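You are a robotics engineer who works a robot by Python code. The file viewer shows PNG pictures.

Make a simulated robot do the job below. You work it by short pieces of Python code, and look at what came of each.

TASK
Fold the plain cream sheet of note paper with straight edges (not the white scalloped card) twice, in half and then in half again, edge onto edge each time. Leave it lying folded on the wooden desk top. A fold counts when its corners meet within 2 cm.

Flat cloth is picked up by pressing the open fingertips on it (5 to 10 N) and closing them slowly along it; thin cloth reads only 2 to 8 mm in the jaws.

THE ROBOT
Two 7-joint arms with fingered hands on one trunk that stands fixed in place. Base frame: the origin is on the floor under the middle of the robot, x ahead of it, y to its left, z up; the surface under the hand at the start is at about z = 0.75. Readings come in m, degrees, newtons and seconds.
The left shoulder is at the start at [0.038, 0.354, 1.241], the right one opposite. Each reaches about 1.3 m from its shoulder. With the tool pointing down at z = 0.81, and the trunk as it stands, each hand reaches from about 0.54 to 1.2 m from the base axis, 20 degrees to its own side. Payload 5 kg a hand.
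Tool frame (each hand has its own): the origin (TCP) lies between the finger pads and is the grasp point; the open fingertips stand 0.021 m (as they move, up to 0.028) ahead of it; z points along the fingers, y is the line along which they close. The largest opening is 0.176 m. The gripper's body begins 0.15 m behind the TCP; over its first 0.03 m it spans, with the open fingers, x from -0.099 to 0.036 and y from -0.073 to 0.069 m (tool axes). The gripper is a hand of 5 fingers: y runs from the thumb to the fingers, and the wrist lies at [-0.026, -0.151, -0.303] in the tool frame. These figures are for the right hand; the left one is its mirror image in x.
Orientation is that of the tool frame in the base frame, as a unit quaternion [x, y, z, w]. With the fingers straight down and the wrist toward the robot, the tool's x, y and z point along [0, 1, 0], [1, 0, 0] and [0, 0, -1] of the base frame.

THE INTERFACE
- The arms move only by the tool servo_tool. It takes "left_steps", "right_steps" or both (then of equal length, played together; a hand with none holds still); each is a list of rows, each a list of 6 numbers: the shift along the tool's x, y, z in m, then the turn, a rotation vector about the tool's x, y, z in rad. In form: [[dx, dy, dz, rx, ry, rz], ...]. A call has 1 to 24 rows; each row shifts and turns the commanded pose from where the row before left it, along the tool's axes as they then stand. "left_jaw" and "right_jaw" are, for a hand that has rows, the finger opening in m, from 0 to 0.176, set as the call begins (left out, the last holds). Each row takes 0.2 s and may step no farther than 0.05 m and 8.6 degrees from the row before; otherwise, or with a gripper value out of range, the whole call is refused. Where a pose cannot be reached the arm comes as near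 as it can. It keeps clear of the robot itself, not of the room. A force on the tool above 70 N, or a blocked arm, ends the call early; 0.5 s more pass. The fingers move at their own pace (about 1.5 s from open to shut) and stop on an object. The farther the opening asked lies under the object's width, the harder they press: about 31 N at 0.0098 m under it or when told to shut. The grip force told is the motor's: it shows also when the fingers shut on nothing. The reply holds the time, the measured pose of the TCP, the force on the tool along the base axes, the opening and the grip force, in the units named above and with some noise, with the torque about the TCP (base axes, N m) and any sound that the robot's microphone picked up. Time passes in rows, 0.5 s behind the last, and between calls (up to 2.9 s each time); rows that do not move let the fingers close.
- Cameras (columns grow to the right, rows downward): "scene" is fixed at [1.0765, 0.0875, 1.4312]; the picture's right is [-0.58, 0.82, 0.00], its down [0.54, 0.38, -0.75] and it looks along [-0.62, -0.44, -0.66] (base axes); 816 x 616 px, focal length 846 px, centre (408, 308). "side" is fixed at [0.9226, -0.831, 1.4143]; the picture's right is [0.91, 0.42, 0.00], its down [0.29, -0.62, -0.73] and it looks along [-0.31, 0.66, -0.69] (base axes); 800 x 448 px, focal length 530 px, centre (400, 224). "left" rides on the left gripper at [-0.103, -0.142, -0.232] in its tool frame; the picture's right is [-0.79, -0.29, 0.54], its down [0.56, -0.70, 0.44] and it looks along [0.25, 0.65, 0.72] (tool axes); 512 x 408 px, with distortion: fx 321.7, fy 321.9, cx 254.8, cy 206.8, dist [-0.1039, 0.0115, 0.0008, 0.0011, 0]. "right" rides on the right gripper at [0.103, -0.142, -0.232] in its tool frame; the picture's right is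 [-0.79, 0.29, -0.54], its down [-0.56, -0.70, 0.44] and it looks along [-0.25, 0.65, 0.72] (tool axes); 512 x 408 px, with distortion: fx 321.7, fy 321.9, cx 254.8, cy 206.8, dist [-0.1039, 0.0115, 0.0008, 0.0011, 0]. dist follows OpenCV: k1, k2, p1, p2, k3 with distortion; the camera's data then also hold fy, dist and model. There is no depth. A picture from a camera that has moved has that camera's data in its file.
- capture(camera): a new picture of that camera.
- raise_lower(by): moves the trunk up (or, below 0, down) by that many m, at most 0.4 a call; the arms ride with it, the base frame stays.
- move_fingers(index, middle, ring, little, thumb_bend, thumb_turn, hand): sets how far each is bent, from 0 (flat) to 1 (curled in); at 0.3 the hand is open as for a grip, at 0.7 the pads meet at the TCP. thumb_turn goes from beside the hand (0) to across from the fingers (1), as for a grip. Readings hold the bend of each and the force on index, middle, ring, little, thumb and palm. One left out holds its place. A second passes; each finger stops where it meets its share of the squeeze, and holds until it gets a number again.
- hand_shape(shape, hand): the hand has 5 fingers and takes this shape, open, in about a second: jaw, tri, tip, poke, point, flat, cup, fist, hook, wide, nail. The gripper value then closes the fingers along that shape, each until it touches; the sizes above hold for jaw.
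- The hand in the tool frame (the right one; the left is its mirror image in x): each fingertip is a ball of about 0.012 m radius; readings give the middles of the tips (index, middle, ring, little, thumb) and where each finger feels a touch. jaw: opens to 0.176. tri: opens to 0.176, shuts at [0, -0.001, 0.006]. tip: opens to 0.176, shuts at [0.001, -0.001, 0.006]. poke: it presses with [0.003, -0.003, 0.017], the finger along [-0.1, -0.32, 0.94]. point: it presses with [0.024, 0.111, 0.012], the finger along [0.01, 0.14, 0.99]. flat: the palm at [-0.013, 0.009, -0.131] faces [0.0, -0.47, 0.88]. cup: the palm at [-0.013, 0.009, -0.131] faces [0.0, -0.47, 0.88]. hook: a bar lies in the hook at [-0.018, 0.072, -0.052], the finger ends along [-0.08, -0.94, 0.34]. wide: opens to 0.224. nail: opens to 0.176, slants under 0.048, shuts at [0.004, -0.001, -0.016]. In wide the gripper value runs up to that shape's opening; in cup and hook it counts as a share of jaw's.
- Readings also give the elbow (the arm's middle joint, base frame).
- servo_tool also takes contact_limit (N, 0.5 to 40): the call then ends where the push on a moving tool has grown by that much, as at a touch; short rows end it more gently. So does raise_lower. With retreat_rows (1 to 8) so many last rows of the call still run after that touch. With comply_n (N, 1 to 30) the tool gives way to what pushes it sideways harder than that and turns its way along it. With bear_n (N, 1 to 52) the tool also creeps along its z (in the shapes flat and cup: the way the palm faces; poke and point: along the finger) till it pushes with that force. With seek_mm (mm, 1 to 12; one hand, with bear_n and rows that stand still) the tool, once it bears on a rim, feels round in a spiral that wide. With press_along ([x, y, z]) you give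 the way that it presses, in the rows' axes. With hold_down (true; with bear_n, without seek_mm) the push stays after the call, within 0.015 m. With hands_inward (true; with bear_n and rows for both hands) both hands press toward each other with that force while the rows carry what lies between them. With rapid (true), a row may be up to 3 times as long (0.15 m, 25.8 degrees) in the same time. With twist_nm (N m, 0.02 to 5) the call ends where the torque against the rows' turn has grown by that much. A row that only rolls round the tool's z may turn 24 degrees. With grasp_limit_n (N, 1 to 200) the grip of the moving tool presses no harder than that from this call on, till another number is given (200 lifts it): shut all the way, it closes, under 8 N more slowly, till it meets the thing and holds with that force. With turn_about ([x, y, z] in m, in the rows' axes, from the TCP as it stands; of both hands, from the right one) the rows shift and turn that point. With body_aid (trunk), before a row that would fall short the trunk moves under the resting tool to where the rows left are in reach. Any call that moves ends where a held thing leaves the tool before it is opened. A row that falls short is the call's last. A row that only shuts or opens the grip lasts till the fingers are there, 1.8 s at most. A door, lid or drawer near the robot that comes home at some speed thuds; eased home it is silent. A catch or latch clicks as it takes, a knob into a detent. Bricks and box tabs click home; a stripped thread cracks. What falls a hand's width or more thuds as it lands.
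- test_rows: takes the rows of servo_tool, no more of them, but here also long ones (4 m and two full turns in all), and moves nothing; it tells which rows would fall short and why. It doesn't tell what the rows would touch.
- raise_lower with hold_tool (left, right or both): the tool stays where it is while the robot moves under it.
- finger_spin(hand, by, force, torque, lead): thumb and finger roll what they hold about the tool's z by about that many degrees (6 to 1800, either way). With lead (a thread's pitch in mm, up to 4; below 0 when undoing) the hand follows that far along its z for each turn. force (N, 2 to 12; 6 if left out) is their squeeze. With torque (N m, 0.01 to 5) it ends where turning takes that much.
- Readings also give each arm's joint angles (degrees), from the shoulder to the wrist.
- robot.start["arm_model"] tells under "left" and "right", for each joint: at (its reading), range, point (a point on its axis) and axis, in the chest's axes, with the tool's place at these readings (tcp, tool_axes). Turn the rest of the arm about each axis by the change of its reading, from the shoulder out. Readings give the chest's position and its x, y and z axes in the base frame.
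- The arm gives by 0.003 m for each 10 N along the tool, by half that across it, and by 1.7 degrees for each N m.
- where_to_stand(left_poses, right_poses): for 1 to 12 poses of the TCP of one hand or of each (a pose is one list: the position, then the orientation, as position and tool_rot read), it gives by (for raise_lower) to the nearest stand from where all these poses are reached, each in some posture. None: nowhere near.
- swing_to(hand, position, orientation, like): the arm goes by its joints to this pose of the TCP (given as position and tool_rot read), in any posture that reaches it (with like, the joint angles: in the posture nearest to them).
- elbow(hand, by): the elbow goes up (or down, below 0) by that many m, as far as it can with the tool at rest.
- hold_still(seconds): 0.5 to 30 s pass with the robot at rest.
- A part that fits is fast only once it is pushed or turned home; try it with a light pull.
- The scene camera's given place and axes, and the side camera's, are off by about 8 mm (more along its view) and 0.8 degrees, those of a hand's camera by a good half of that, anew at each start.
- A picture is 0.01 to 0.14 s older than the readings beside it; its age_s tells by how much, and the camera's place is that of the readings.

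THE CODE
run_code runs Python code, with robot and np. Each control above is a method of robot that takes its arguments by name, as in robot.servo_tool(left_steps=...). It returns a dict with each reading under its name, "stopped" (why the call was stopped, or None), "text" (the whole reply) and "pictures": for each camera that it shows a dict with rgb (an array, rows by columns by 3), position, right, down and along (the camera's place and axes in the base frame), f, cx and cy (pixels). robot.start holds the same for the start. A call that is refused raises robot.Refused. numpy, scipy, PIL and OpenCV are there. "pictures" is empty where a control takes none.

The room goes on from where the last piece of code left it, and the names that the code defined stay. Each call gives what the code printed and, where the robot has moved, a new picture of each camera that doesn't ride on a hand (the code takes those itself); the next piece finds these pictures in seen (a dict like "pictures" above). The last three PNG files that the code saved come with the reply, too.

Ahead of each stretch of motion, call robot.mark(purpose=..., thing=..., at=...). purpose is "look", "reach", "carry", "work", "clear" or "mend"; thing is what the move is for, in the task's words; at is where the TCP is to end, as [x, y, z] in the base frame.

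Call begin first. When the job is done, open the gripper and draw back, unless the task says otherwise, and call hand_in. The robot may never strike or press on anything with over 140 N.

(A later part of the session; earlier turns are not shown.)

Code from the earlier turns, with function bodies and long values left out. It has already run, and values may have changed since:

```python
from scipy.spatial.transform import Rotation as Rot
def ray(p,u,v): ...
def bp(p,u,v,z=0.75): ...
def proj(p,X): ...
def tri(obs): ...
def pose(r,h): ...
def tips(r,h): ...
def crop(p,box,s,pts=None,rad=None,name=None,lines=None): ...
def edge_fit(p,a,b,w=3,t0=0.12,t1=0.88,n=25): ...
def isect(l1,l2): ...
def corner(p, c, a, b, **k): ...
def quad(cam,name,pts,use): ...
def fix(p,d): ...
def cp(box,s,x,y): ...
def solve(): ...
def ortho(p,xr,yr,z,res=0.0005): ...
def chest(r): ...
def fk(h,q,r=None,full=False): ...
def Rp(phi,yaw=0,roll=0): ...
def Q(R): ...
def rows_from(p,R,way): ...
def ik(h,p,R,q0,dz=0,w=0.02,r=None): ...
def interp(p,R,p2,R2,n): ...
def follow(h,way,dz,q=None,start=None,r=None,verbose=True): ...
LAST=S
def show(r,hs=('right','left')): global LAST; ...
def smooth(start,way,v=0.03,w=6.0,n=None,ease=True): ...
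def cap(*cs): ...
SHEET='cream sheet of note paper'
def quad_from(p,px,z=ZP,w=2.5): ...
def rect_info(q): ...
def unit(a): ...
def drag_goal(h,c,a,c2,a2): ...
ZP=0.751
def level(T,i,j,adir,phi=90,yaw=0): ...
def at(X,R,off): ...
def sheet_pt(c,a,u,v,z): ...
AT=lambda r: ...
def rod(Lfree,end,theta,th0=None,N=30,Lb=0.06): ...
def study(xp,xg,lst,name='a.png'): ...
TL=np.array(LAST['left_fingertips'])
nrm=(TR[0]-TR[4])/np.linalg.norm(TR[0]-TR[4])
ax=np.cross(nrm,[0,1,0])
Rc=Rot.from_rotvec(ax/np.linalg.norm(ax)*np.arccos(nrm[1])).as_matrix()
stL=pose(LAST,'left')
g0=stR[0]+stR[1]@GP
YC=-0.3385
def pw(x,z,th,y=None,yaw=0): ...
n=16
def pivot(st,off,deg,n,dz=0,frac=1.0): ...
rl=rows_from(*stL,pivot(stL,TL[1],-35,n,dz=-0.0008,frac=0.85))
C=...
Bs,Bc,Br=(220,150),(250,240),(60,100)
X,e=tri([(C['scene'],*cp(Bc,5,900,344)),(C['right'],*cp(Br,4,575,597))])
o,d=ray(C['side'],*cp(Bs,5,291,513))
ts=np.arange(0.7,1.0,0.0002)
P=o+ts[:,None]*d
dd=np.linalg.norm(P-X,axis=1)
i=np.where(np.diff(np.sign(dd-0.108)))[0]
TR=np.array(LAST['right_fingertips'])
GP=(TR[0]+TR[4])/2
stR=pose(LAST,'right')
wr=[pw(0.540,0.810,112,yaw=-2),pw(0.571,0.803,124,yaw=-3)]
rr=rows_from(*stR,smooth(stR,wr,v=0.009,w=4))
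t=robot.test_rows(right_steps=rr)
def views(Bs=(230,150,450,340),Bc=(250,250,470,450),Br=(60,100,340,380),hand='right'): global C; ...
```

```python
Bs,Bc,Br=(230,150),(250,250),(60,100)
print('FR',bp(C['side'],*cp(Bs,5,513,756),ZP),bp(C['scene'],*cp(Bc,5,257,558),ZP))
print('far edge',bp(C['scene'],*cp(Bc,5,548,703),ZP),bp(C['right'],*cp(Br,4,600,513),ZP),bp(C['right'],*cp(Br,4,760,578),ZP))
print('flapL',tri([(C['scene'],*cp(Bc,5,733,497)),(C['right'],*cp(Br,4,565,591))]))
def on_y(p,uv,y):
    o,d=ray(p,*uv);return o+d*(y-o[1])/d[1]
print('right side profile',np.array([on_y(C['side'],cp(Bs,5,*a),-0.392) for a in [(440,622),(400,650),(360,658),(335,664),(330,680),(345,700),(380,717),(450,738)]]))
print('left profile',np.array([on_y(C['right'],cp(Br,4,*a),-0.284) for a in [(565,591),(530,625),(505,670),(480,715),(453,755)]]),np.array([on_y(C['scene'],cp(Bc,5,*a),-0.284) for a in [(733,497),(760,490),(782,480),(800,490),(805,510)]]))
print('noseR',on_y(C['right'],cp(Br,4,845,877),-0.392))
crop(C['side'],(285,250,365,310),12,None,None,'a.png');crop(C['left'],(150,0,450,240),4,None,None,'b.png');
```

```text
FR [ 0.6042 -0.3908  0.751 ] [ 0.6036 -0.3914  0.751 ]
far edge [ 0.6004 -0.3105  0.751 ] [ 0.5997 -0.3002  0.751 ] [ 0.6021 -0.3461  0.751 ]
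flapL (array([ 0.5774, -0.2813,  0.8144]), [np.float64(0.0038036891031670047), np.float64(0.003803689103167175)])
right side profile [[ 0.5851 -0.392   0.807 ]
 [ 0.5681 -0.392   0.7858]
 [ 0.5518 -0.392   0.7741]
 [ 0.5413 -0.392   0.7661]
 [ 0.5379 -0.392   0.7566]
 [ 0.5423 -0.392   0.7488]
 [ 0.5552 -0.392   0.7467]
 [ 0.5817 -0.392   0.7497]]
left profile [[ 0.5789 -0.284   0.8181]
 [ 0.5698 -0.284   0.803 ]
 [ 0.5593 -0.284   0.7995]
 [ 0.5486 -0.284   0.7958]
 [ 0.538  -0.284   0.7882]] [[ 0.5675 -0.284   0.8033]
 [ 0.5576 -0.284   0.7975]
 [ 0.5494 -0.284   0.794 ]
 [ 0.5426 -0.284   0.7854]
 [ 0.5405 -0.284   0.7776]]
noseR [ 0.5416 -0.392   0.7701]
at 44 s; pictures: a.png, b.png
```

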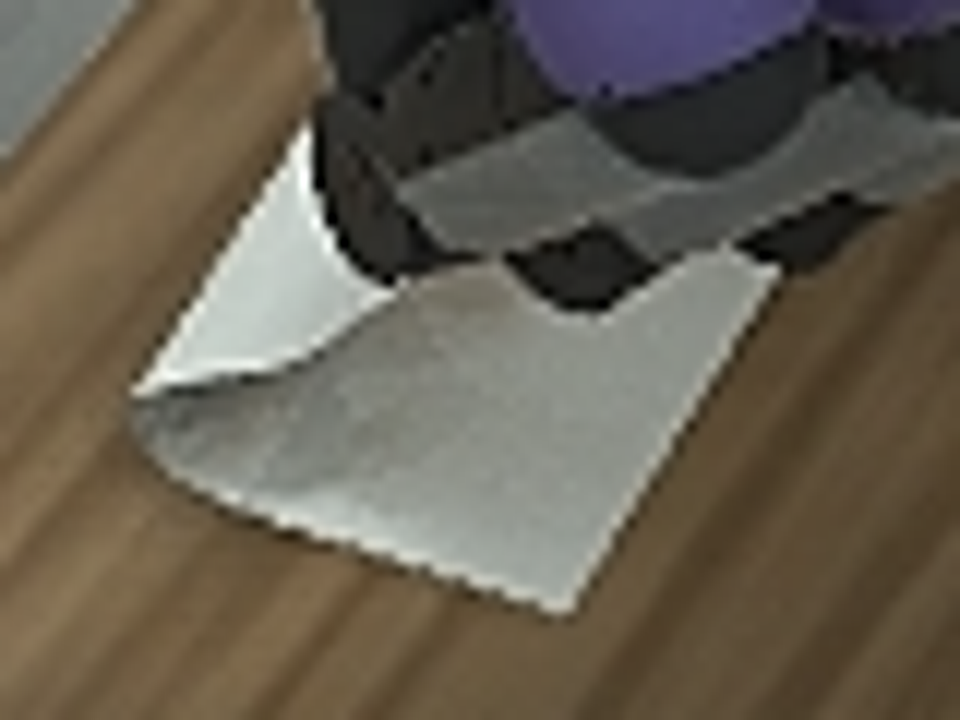

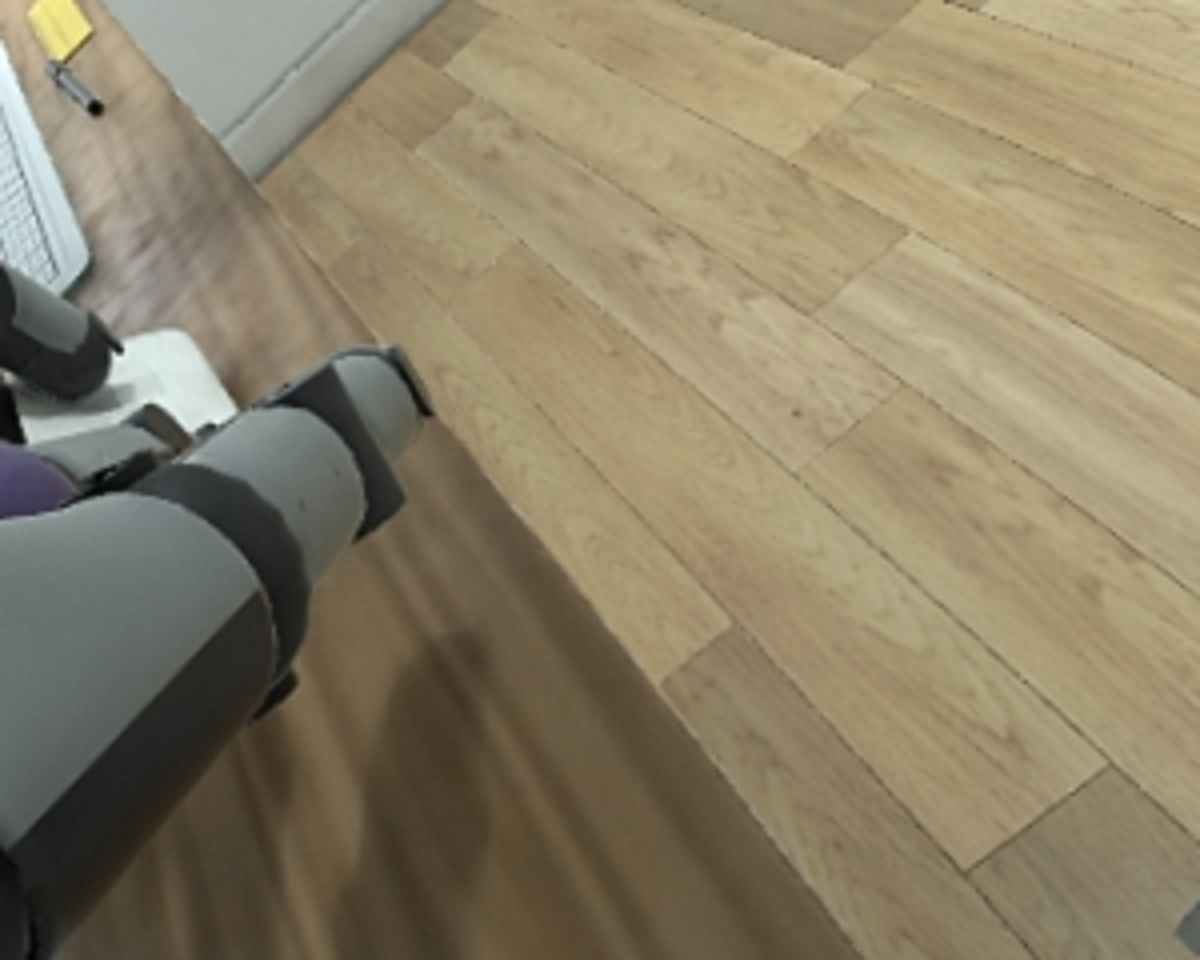

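```python
robot.mark(purpose='work',thing=SHEET,at=[0.572,-0.340,0.804])
r=show(robot.move_fingers(index=0.54,hand='right'),['right']);print(r['right_fingertips'])
views(Bs=(260,200,420,330),Bc=(270,280,440,420))
```

```text
t 45.5 stopped None
right [ 0.5762 -0.3409  0.8084] z [-0.478  0.023 -0.878] y [ 0.866 -0.153 -0.475] F [0.2, 0.0, 0.2] w 0.012 g 0.0 ff [0.0, 0.0, 0.0, 0.0, 0.0, 0.1]
   tips [[0.5946, -0.3385, 0.7843], [0.6191, -0.3569, 0.9017], [0.6177, -0.3853, 0.9148], [0.6174, -0.4063, 0.9254], [0.5776, -0.3406, 0.8077]] bend [0.58, 1.0, 1.0, 1.0, 0.7, 1.0] q [27.5, 40.0, -42.4, 108.9, 38.5, -96.5, 51.8]
[[0.0063, 0.027, 0.0124], [-0.0145, -0.0047, -0.1028], [-0.0435, -0.0078, -0.1143], [-0.0648, -0.0099, -0.1239], [0.0005, 0.0015, 0.0]]
at 46 s; pictures: scene, side, a.png, b.png, c.png
```

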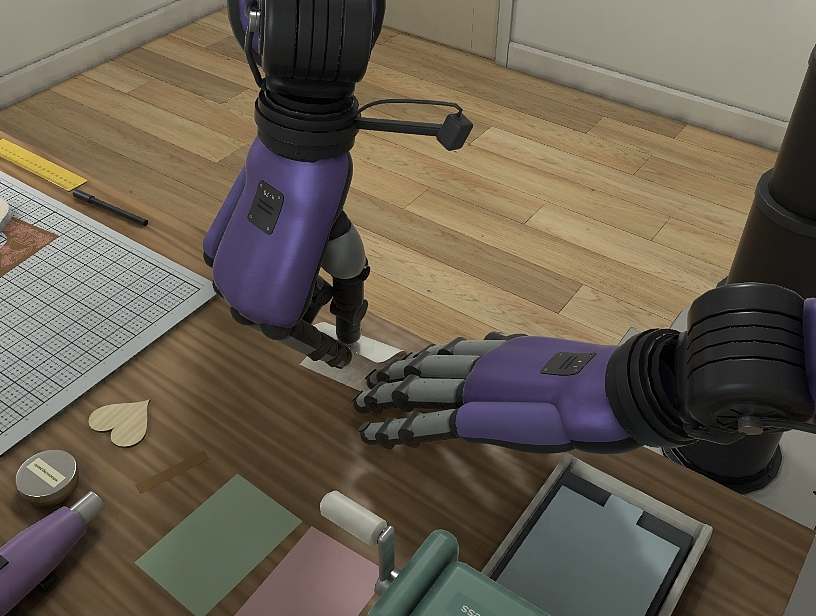

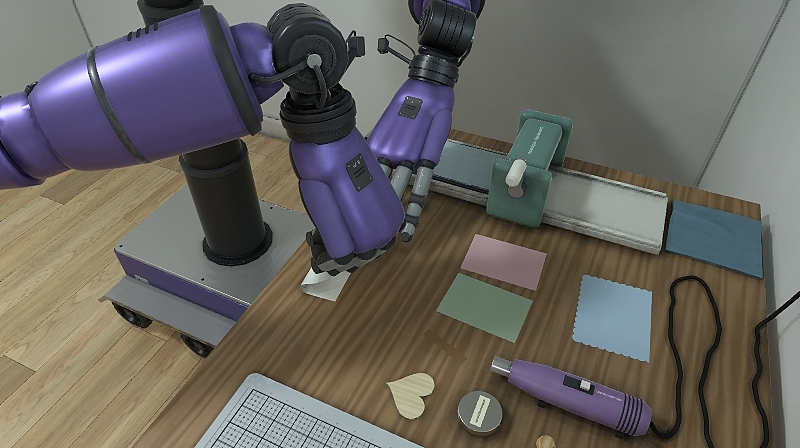

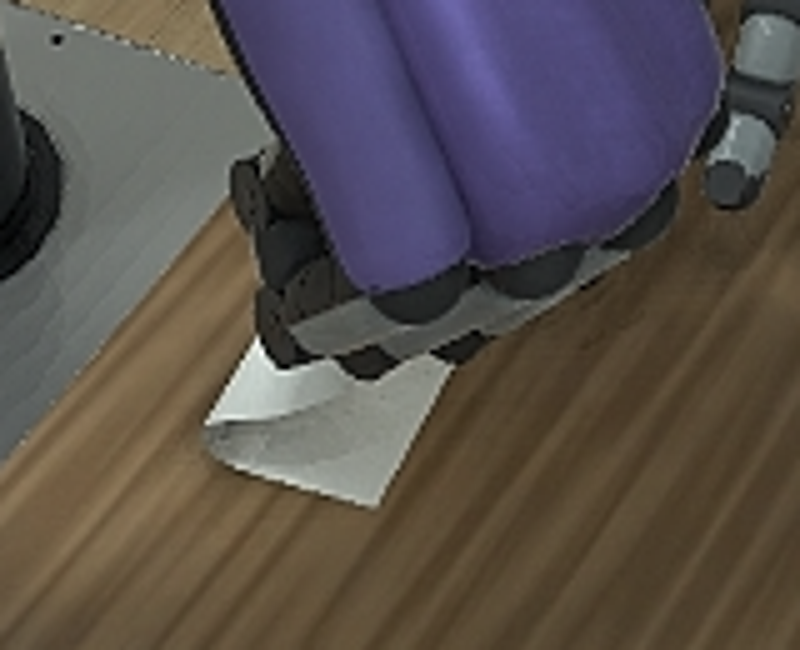

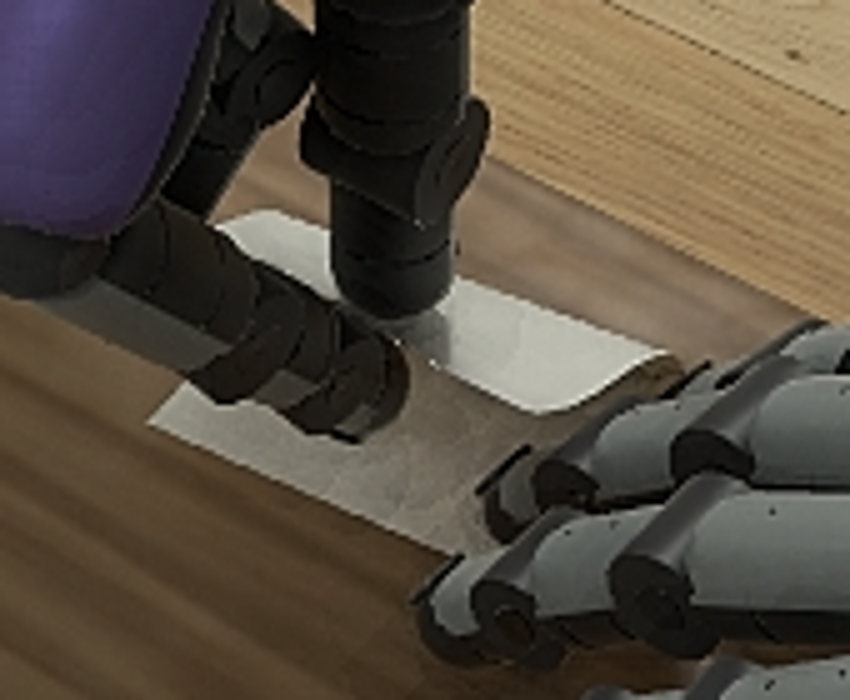

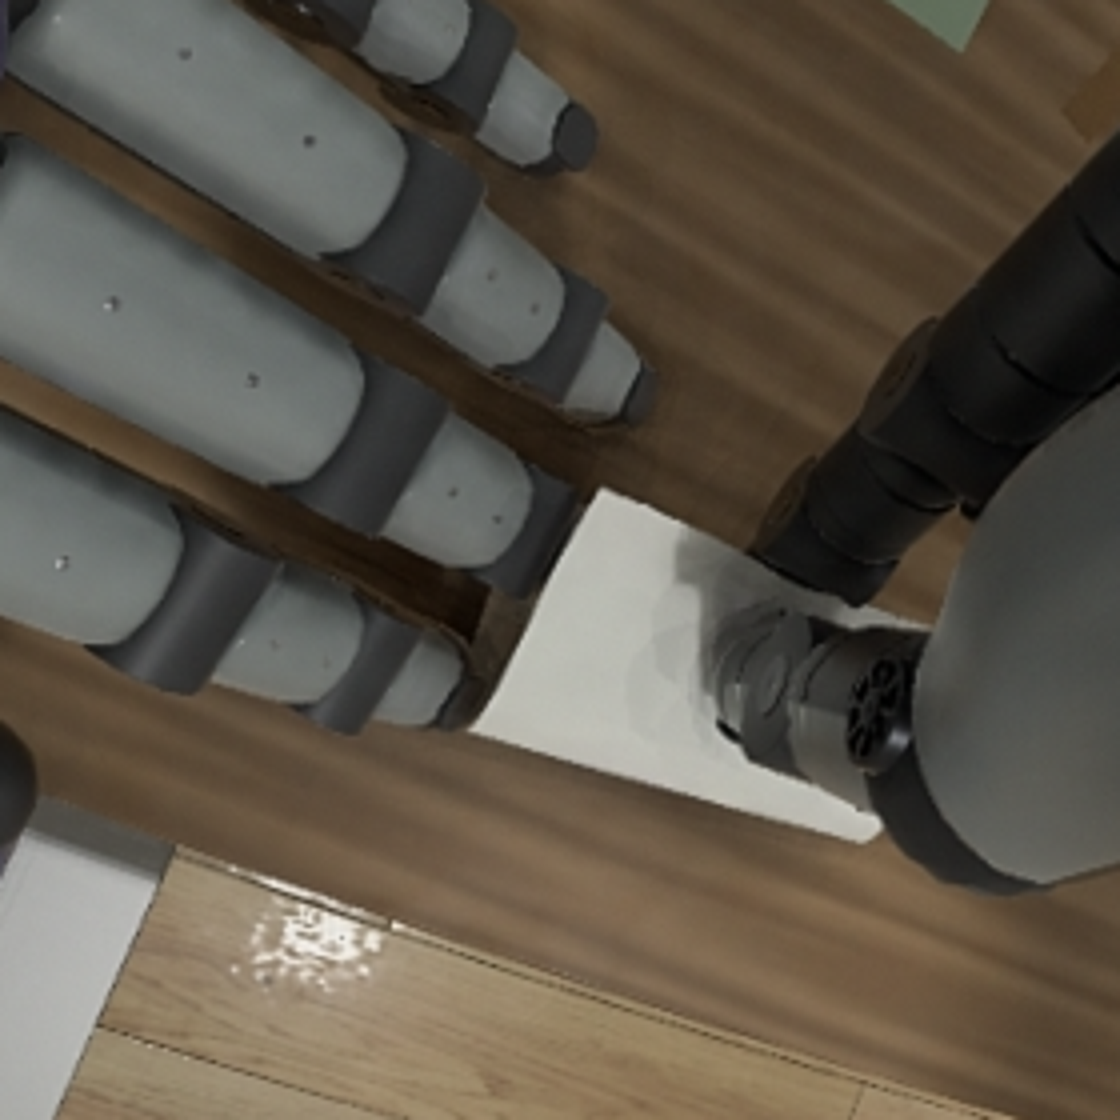

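```python
Bs,Bc,Br=(260,200),(270,280),(60,100)
print('FR',bp(C['side'],*cp(Bs,5,378,509),ZP),bp(C['scene'],*cp(Bc,5,147,424),ZP))
print('far edge',bp(C['scene'],*cp(Bc,5,445,553),ZP))
X,e=tri([(C['scene'],*cp(Bc,5,538,415)),(C['right'],*cp(Br,4,602,488))]);print('flapL',X,e)
def plane(p,a,b):
    o,d1=ray(p,*a);_,d2=ray(p,*b);n=np.cross(d1,d2);return n/np.linalg.norm(n)
dr=np.cross(plane(C['scene'],cp(Bc,5,538,415),cp(Bc,5,410,348)),plane(C['right'],cp(Br,4,602,488),cp(Br,4,915,628)));dr/=np.linalg.norm(dr);print(dr)
print('right side profile',np.array([on_y(C['side'],cp(Bs,5,*a),-0.392) for a in [(350,388),(310,408),(270,420),(230,421),(205,427),(205,445),(225,466),(280,485)]]))
print('left profile',np.array([on_y(C['right'],cp(Br,4,*a),X[1]) for a in [(602,488),(565,545),(530,620),(505,675),(470,732)]]),np.array([on_y(C['scene'],cp(Bc,5,*a),X[1]) for a in [(538,415),(580,402),(625,372),(660,352),(682,362)]]))
crop(C['left'],(110,40,270,160),7,None,None,'b.png');
```

```text
FR [ 0.6091 -0.3899  0.751 ] [ 0.6088 -0.39    0.751 ]
far edge [ 0.6007 -0.3111  0.751 ]
flapL [ 0.6006 -0.2843  0.8098] [np.float64(6.334665100073153e-05), np.float64(6.334665100047304e-05)]
[ 0.021  -0.9993  0.0304]
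right side profile [[ 0.6063 -0.392   0.8097]
 [ 0.5905 -0.392   0.7929]
 [ 0.5745 -0.392   0.7794]
 [ 0.5588 -0.392   0.7712]
 [ 0.5483 -0.392   0.7632]
 [ 0.5468 -0.392   0.7535]
 [ 0.5533 -0.392   0.7463]
 [ 0.574  -0.392   0.7473]]
left profile [[ 0.6006 -0.2843  0.8096]
 [ 0.5874 -0.2843  0.8009]
 [ 0.5705 -0.2843  0.8006]
 [ 0.5584 -0.2843  0.8008]
 [ 0.5443 -0.2843  0.7933]] [[ 0.6007 -0.2843  0.8099]
 [ 0.5862 -0.2843  0.8018]
 [ 0.5701 -0.2843  0.7977]
 [ 0.5572 -0.2843  0.7934]
 [ 0.5489 -0.2843  0.7836]]
at 46 s; pictures: b.png
```

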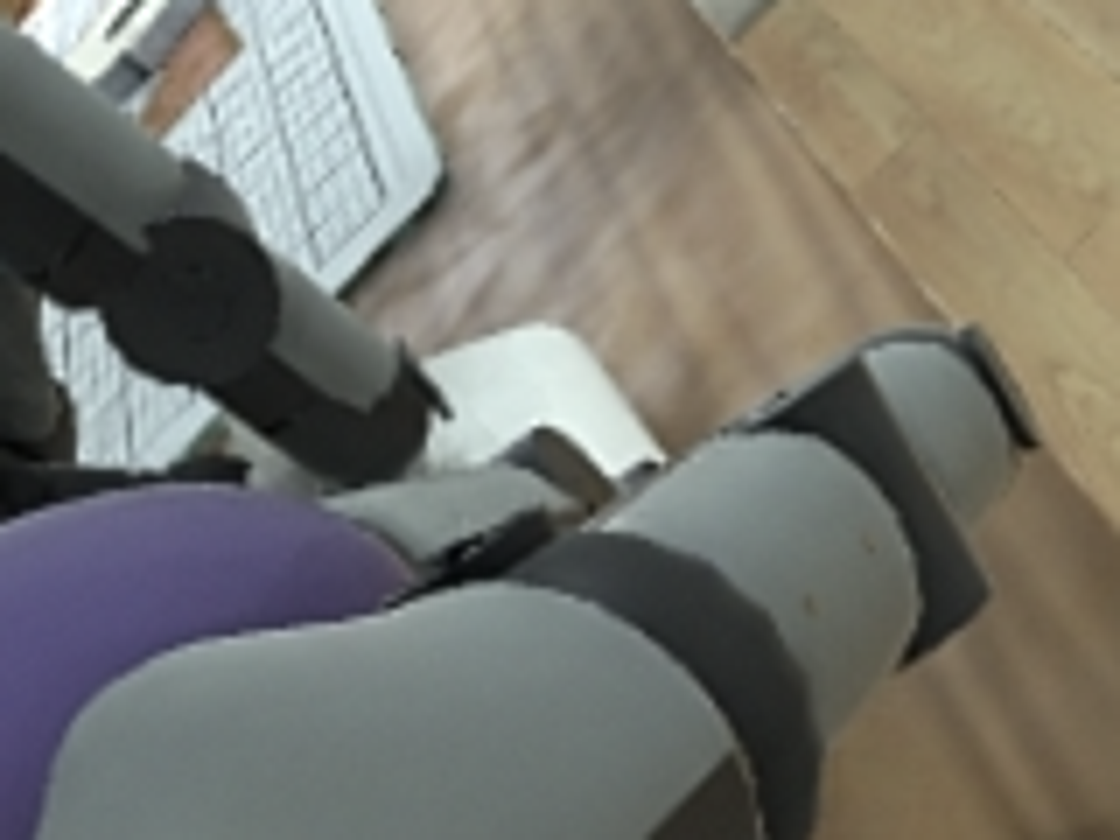

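```python
r=show(robot.move_fingers(index=0.44,hand='right'),['right']);print(r['right_fingertips'])
TR=np.array(r['right_fingertips']);stR=pose(r,'right')
wr=[at([0.570,-0.339,0.800],Rp(92,-4),TR[4])]
robot.mark(purpose='work',thing=SHEET,at=[float(v) for v in wr[-1][0]])
r=show(robot.servo_tool(right_steps=rows_from(*stR,smooth(stR,wr,v=0.006,w=4.5))),['right']);print(r['right_fingertips'])
views(Bs=(260,200,420,330),Bc=(270,280,440,420))
```

```text
t 46.9 stopped None
right [ 0.5761 -0.3408  0.8084] z [-0.478  0.023 -0.878] y [ 0.866 -0.153 -0.475] F [-0.3, 0.4, 0.8] w 0.0243 g 0.0 ff [0.0, 0.0, 0.0, 0.0, 0.0, 0.0]
   tips [[0.6055, -0.3381, 0.7774], [0.619, -0.3568, 0.9017], [0.6176, -0.3852, 0.9148], [0.6173, -0.4062, 0.9254], [0.5791, -0.3407, 0.806]] bend [0.54, 1.0, 1.0, 1.0, 0.71, 1.0] q [27.5, 40.0, -42.4, 108.9, 38.5, -96.5, 51.8]
[[0.0086, 0.0398, 0.0132], [-0.0145, -0.0047, -0.1028], [-0.0435, -0.0078, -0.1143], [-0.0648, -0.0099, -0.1239], [0.0007, 0.0037, 0.0007]]
t 48.9 stopped None
right [ 0.5669 -0.3406  0.8009] z [-0.033 -0.003 -0.999] y [ 0.997 -0.069 -0.032] F [0.1, -0.6, -0.8] w 0.0419 g 0.1 ff [0.0, 0.0, 0.0, 0.1, 0.0, 0.0]
   tips [[0.6268, -0.3353, 0.786], [0.5646, -0.3544, 0.9039], [0.5598, -0.3831, 0.9156], [0.5566, -0.4042, 0.9254], [0.5706, -0.3402, 0.8001]] bend [0.46, 1.0, 1.0, 1.0, 0.74, 1.0] q [11.7, 48.9, -43.6, 125.5, 11.1, -75.5, 60.6]
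["right joints allow a turn about the tool's z of: [90.0, -240.0]"]
[[0.0095, 0.0598, 0.0129], [-0.0145, -0.0047, -0.1028], [-0.0435, -0.0078, -0.1143], [-0.0648, -0.0099, -0.1239], [0.0007, 0.0037, 0.0007]]
at 49 s; pictures: scene, side, a.png, b.png, c.png
```

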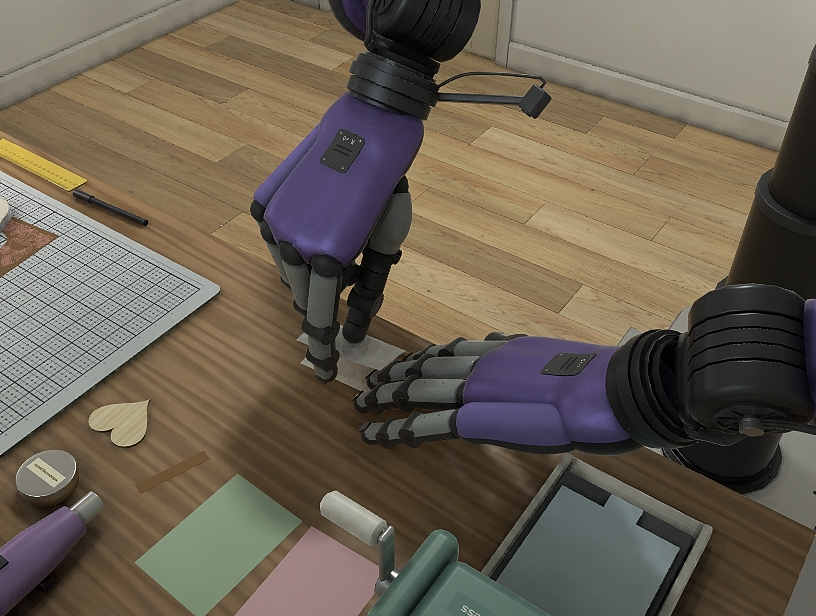

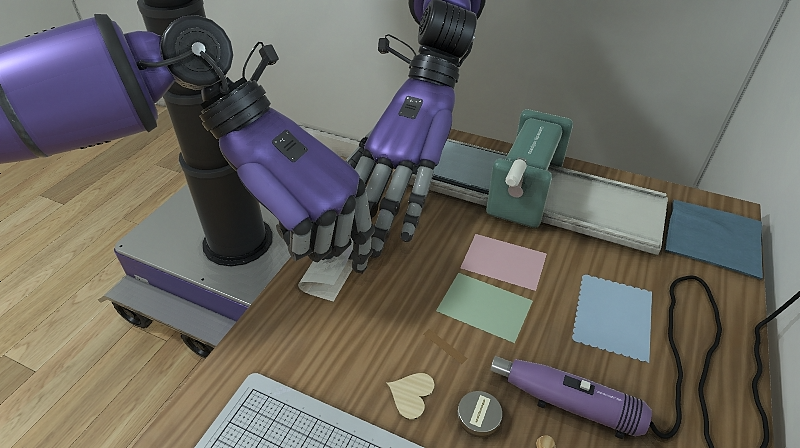

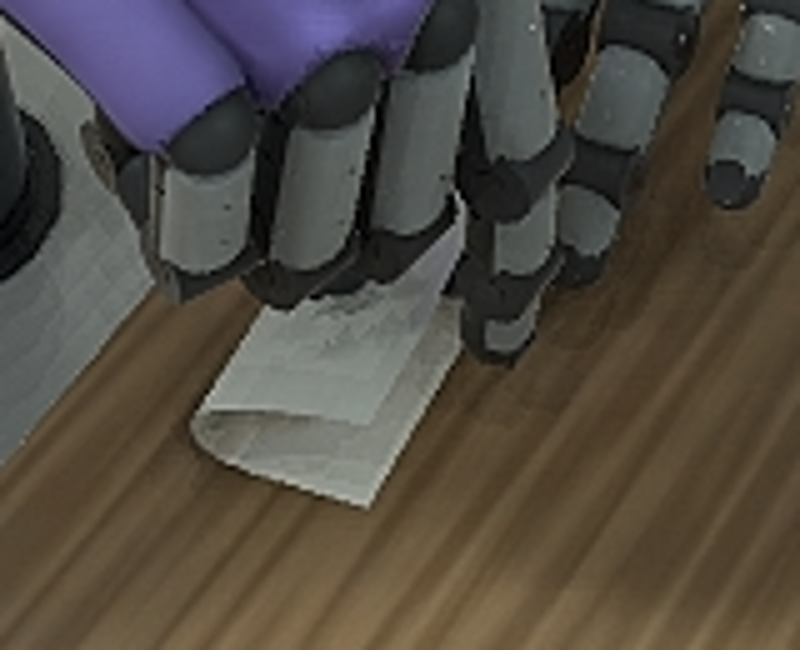

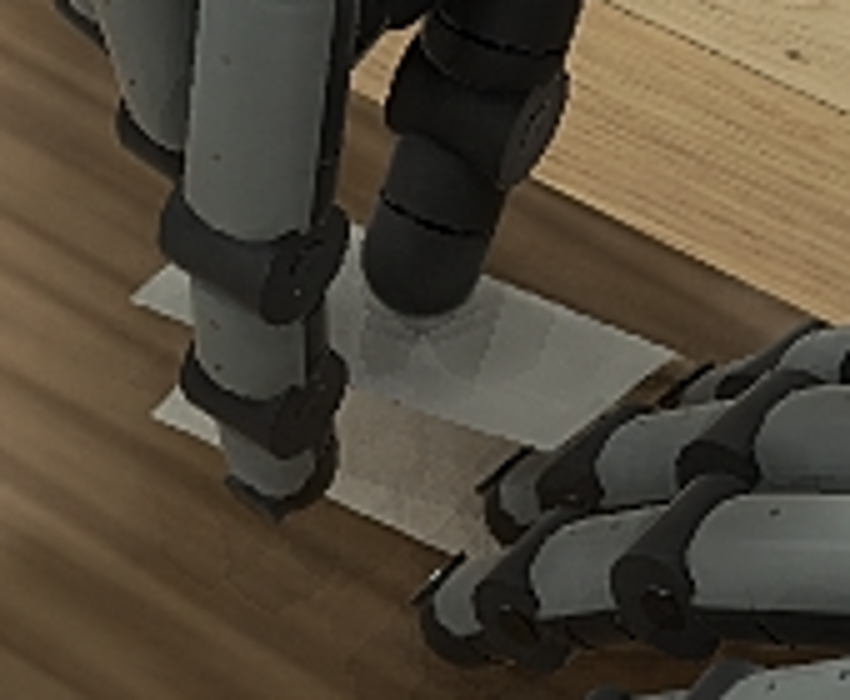

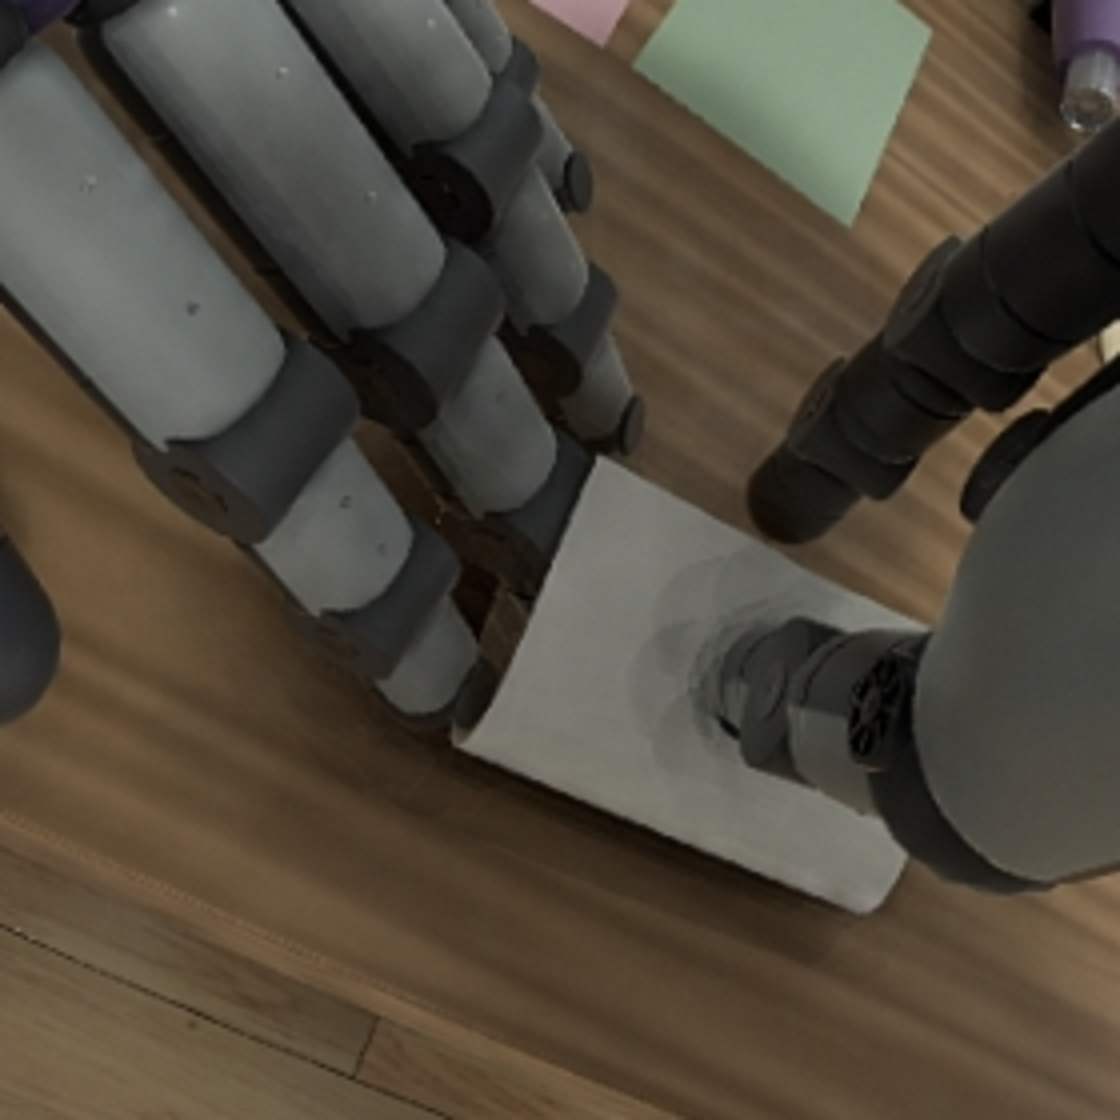

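```python
print('FR',bp(C['side'],*cp(Bs,5,370,508),ZP),bp(C['scene'],*cp(Bc,5,149,416),ZP))
print('far edge',bp(C['scene'],*cp(Bc,5,445,553),ZP))
print('flapR',tri([(C['scene'],*cp(Bc,5,130,300)),(C['side'],*cp(Bs,5,373,425))]))
print('flapL',tri([(C['scene'],*cp(Bc,5,545,450)),(C['right'],*cp(Br,4,597,455))]))
print('lower right edge',bp(C['side'],*cp(Bs,5,250,475),ZP))
print('right side profile',np.array([on_y(C['side'],cp(Bs,5,*a),-0.394) for a in [(373,425),(310,415),(240,408),(205,410),(192,428),(200,448),(235,467)]]))
```

```text
FR [ 0.6066 -0.3906  0.751 ] [ 0.6066 -0.3912  0.751 ]
far edge [ 0.6007 -0.3111  0.751 ]
flapR (array([ 0.6107, -0.3891,  0.7918]), [np.float64(0.00014396054182213213), np.float64(0.0001439605418221924)])
flapL (array([ 0.5988, -0.2831,  0.798 ]), [np.float64(0.0010113631186464357), np.float64(0.0010113631186463344)])
lower right edge [ 0.5651 -0.3949  0.751 ]
right side profile [[ 0.6143 -0.394   0.7987]
 [ 0.5916 -0.394   0.7923]
 [ 0.5653 -0.394   0.7828]
 [ 0.5514 -0.394   0.7751]
 [ 0.5447 -0.394   0.7631]
 [ 0.5463 -0.394   0.754 ]
 [ 0.5589 -0.394   0.7509]]
at 49 s; pictures: none, as the robot has not moved
```

```python
r=show(robot.move_fingers(index=0.08,hand='right'));print(r['right_fingertips'])
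TR=np.array(r['right_fingertips']);TL=np.array(r['left_fingertips']);stR=pose(r,'right');stL=pose(r,'left')
RL2=level(TL,0,1,4,91,-55)
wl=[at([0.587,-0.295,0.772],stL[1],TL[1]),at([0.586,-0.268,0.776],stL[1],TL[1]),at([0.586,-0.262,0.798],interp(stL[0],stL[1],stL[0],RL2,4)[0][1],TL[1]),at([0.585,-0.285,0.802],RL2,TL[1])]
pl=smooth(stL,wl[:2],n=6);pl+=smooth(pl[-1],wl[2:],n=12)
pr=[stR]*5+smooth(stR,[at([0.5675,-0.3395,0.773],Rp(90,-4),TR[4])],n=11);pr+=[pr[-1]]*2
rl=rows_from(*stL,pl);rr=rows_from(*stR,pr)
t=robot.test_rows(left_steps=rl,right_steps=rr);print(t['text'])
```

```text
t 50.2 stopped None
right [ 0.5645 -0.3407  0.8019] z [-0.037 -0.002 -0.999] y [ 0.997 -0.069 -0.037] F [-0.7, -0.6, -0.4] w 0.0628 g 0.0 ff [0.0, 0.0, 0.1, 0.0, 0.1, 0.0]
   tips [[0.6447, -0.3357, 0.7877], [0.5626, -0.3547, 0.9049], [0.5579, -0.3834, 0.9166], [0.5547, -0.4045, 0.9263], [0.5682, -0.3403, 0.8011]] bend [0.37, 1.0, 1.0, 1.0, 0.76, 1.0] q [11.8, 48.9, -43.5, 125.5, 11.5, -75.7, 60.6]
left [ 0.5827 -0.1097  0.7213] z [ 0.029 -0.039 -0.999] y [-0.074 -0.997  0.037] F [0.3, 0.6, 4.5] w 0.168 g 0.0 ff [0.0, 0.0, 0.2, 0.0, 0.1, 0.0]
   tips [[0.5494, -0.2737, 0.7694], [0.5867, -0.2948, 0.7629], [0.6252, -0.2825, 0.7716], [0.6661, -0.2439, 0.7871], [0.5023, -0.2004, 0.8047]] bend [0.0, 0.0, 0.0, 0.01, 0.7, 0.0] q [51.6, 15.9, -85.6, 82.4, 73.6, -43.9, -36.6]
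[[0.0106, 0.0801, 0.0112], [-0.0145, -0.0047, -0.1028], [-0.0435, -0.0078, -0.1143], [-0.0648, -0.0099, -0.1239], [0.0007, 0.0037, 0.0007]]
every row is in reach
left fingertips at the last pose, as now bent (base frame): [[0.542, -0.29, 0.795], [0.586, -0.287, 0.795], [0.61, -0.256, 0.809], [0.62, -0.203, 0.832], [0.458, -0.256, 0.82]]
right fingertips at the last pose, as now bent (base frame): [[0.645, -0.333, 0.763], [0.559, -0.354, 0.876], [0.553, -0.382, 0.887], [0.55, -0.403, 0.897], [0.568, -0.338, 0.772]]
at 50 s; pictures: scene, side
```

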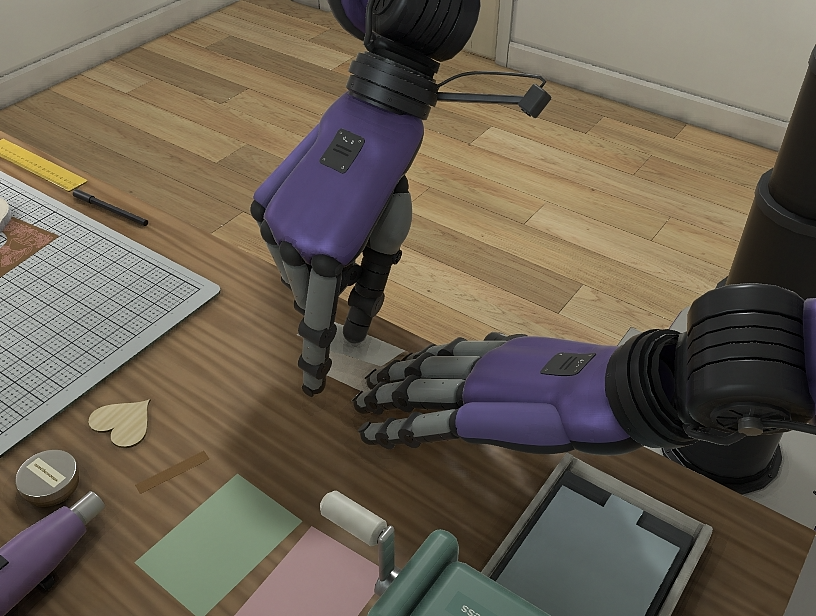

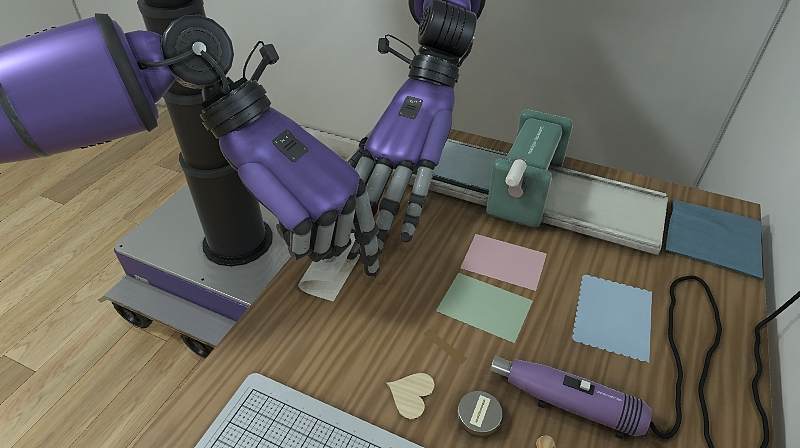

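```python
import re,ast
def cmd(h):
    t=robot.test_rows(**{h+'_steps':[[0]*6]})['text']
    W=np.array(ast.literal_eval(re.search(h+r' fingertips at the last pose.*?: (\[\[.*\]\])',t).group(1)))
    T=np.array(LAST[h+'_fingertips'])
    R=Rot.align_vectors(W-W.mean(0),T-T.mean(0))[0].as_matrix();p=W.mean(0)-R@T.mean(0)
    pm,Rm=pose(LAST,h);print(h,'cmd-meas',(p-pm).round(4),np.degrees(Rot.from_matrix(R@Rm.T).as_rotvec()).round(2),'fit',np.abs(W-(p+T@R.T)).max().round(4))
    return p,R
cL=cmd('left');cR=cmd('right')
pl=smooth(cL,wl[:2],n=7);pl+=smooth(pl[-1],wl[2:],n=12)
pr=[stR]*7+smooth(stR,[at([0.5675,-0.3395,0.774],Rp(88,-4),TR[4])],n=11);pr+=[pr[-1]]
rl=rows_from(*cL,pl);rr=rows_from(*stR,pr)
t=robot.test_rows(left_steps=rl,right_steps=rr);print(t['text'])
robot.mark(purpose='work',thing=SHEET,at=[float(v) for v in pr[-1][0]])
if 'every row is in reach' in t['text']:
    r=show(robot.servo_tool(left_steps=rl,right_steps=rr));print(r['right_fingertips'])
    views(Bs=(260,200,420,330),Bc=(270,280,440,420))
```

```text
left cmd-meas [ 0.0009  0.001  -0.0011] [ 2.01 -0.21  0.07] fit 0.0007
right cmd-meas [ 0.0003  0.0014 -0.0001] [0.41 0.08 0.04] fit 0.001
every row is in reach
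left fingertips at the last pose, as now bent (base frame): [[0.542, -0.288, 0.803], [0.585, -0.285, 0.802], [0.609, -0.254, 0.815], [0.619, -0.2, 0.836], [0.458, -0.254, 0.827]]
right fingertips at the last pose, as now bent (base frame): [[0.645, -0.333, 0.766], [0.555, -0.353, 0.877], [0.549, -0.382, 0.888], [0.545, -0.403, 0.898], [0.568, -0.338, 0.773]]
t 54.6 stopped None
right [ 0.564  -0.3394  0.7764] z [ 0.033  0.    -0.999] y [ 0.997 -0.066  0.032] F [-0.6, -0.5, 0.5] w 0.1038 g 0.1 ff [0.0, 0.0, 0.0, 0.0, 0.0, 0.1]
   tips [[0.6853, -0.3338, 0.7847], [0.555, -0.3536, 0.879], [0.5496, -0.3825, 0.8915], [0.5458, -0.4034, 0.8998], [0.5678, -0.3389, 0.7758]] bend [0.22, 1.0, 1.0, 1.0, 0.89, 1.0] q [8.3, 48.9, -44.7, 124.1, 3.9, -70.3, 63.5]
left [ 0.4879 -0.1308  0.7524] z [ 0.19   0.022 -0.982] y [ 0.479 -0.875  0.073] F [0.7, 0.9, -0.4] w 0.168 g 0.0 ff [0.0, 0.0, 0.1, 0.1, 0.0, 0.1]
   tips [[0.5434, -0.288, 0.8029], [0.587, -0.2846, 0.8027], [0.6103, -0.2538, 0.8163], [0.6206, -0.1998, 0.8356], [0.4593, -0.254, 0.8277]] bend [0.0, 0.0, 0.0, 0.01, 0.7, 0.0] q [32.1, 16.6, -79.8, 107.6, 8.6, -61.1, 23.1]
["left joints allow a turn about the tool's z of: [170.0, -90.0]", "right joints allow a turn about the tool's z of: [100.0, -250.0]"]
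[[0.0137, 0.1209, -0.0043], [-0.0145, -0.0047, -0.1028], [-0.0437, -0.0078, -0.1155], [-0.0648, -0.0099, -0.1239], [0.0007, 0.0037, 0.0007]]
at 55 s; pictures: scene, side, a.png, b.png, c.png
```

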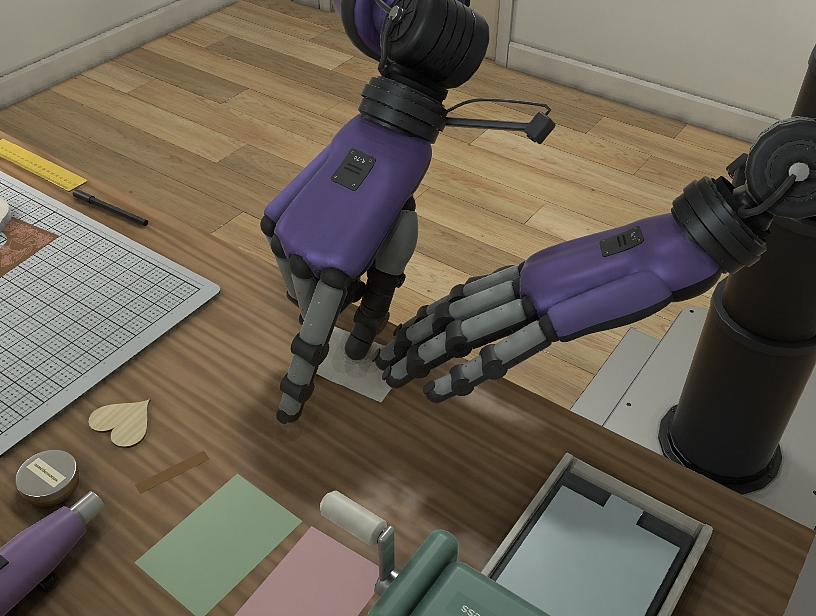

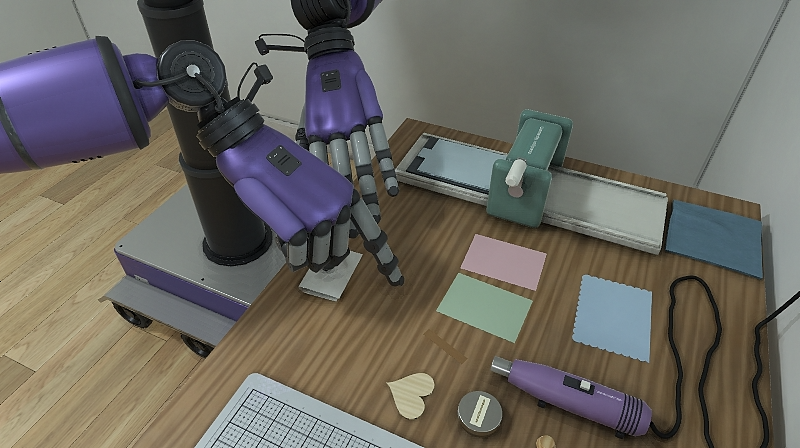

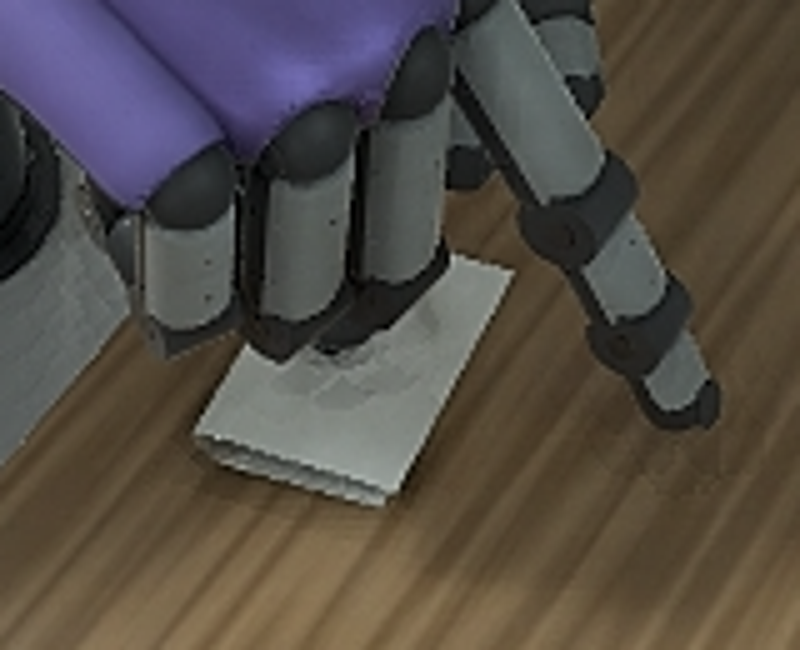

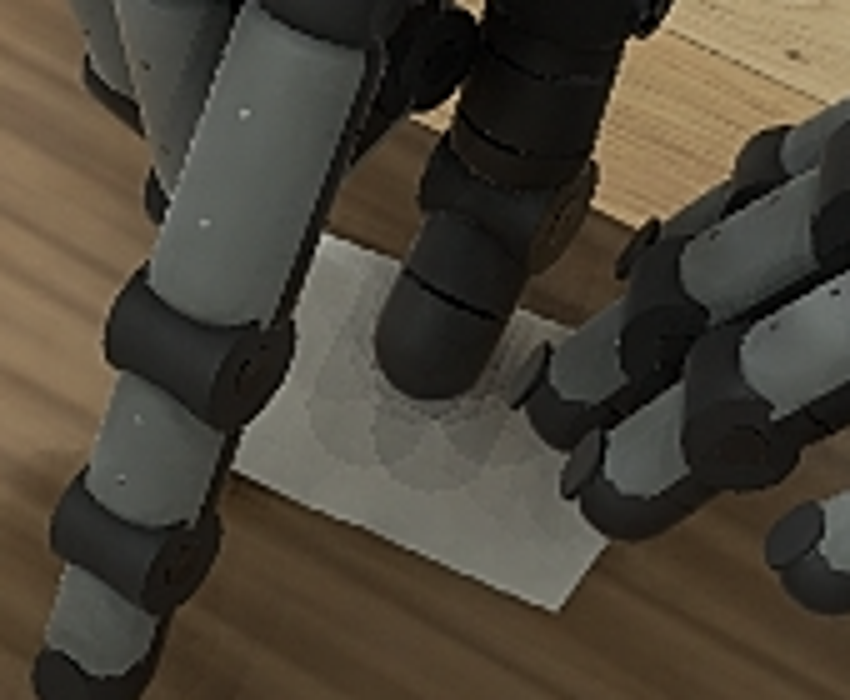

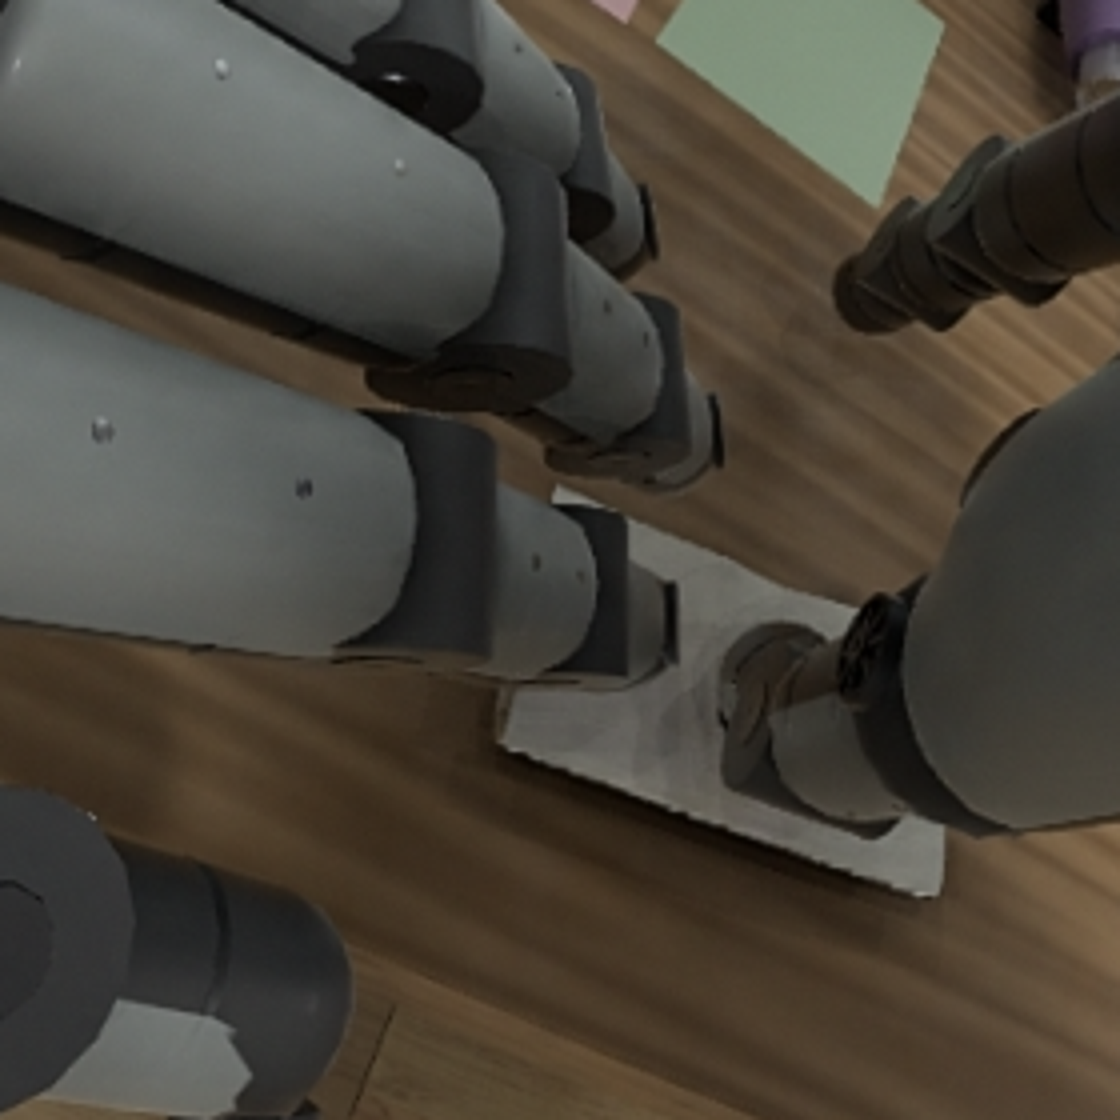

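```python
print('FR',bp(C['side'],*cp(Bs,5,383,508),ZP))
print('flapL',tri([(C['scene'],*cp(Bc,5,557,612)),(C['right'],*cp(Br,4,555,485)),(C['side'],*cp(Bs,5,515,271))]))
print('flapR',[bp(C['side'],*cp(Bs,5,397,494),z) for z in (0.753,0.757,0.761)],'edge pt',[bp(C['scene'],*cp(Bc,5,233,470),z) for z in (0.753,0.757,0.761)])
print('noseR top',tri([(C['side'],*cp(Bs,5,193,434)),(C['right'],*cp(Br,4,940,897)),(C['scene'],*cp(Bc,5,324,234))]))
print('noseR low',bp(C['side'],*cp(Bs,5,215,463),ZP),'noseL',[bp(C['right'],*cp(Br,4,503,748),z) for z in (0.755,0.763,0.77)])
crop(C['side'],(285,235,375,310),12,tips(r,'right')[4],0.0135,'a.png');crop(C['scene'],(300,300,420,410),9,tips(r,'right')[4],0.0135,'b.png');crop(C['left'],(180,0,400,170),5,tips(r,'right')[4],0.0135,'c.png');
```

```text
FR [ 0.6103 -0.3889  0.751 ]
flapL (array([ 0.6   , -0.2806,  0.7505]), [np.float64(0.00037304646254617056), np.float64(0.0006565918752583615), np.float64(0.0007320165155382787)])
flapR [array([ 0.6125, -0.3835,  0.753 ]), array([ 0.6144, -0.3862,  0.757 ]), array([ 0.6162, -0.3889,  0.761 ])] edge pt [array([ 0.6099, -0.3636,  0.753 ]), array([ 0.6127, -0.3609,  0.757 ]), array([ 0.6155, -0.3583,  0.761 ])]
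noseR top (array([ 0.5444, -0.3939,  0.7612]), [np.float64(0.0009173951427727116), np.float64(0.0033109198317320333), np.float64(0.0034943409281080313)])
noseR low [ 0.5523 -0.3953  0.751 ] noseL [array([ 0.5339, -0.2916,  0.755 ]), array([ 0.5303, -0.2895,  0.763 ]), array([ 0.5271, -0.2877,  0.77  ])]
at 55 s; pictures: a.png, b.png, c.png
```

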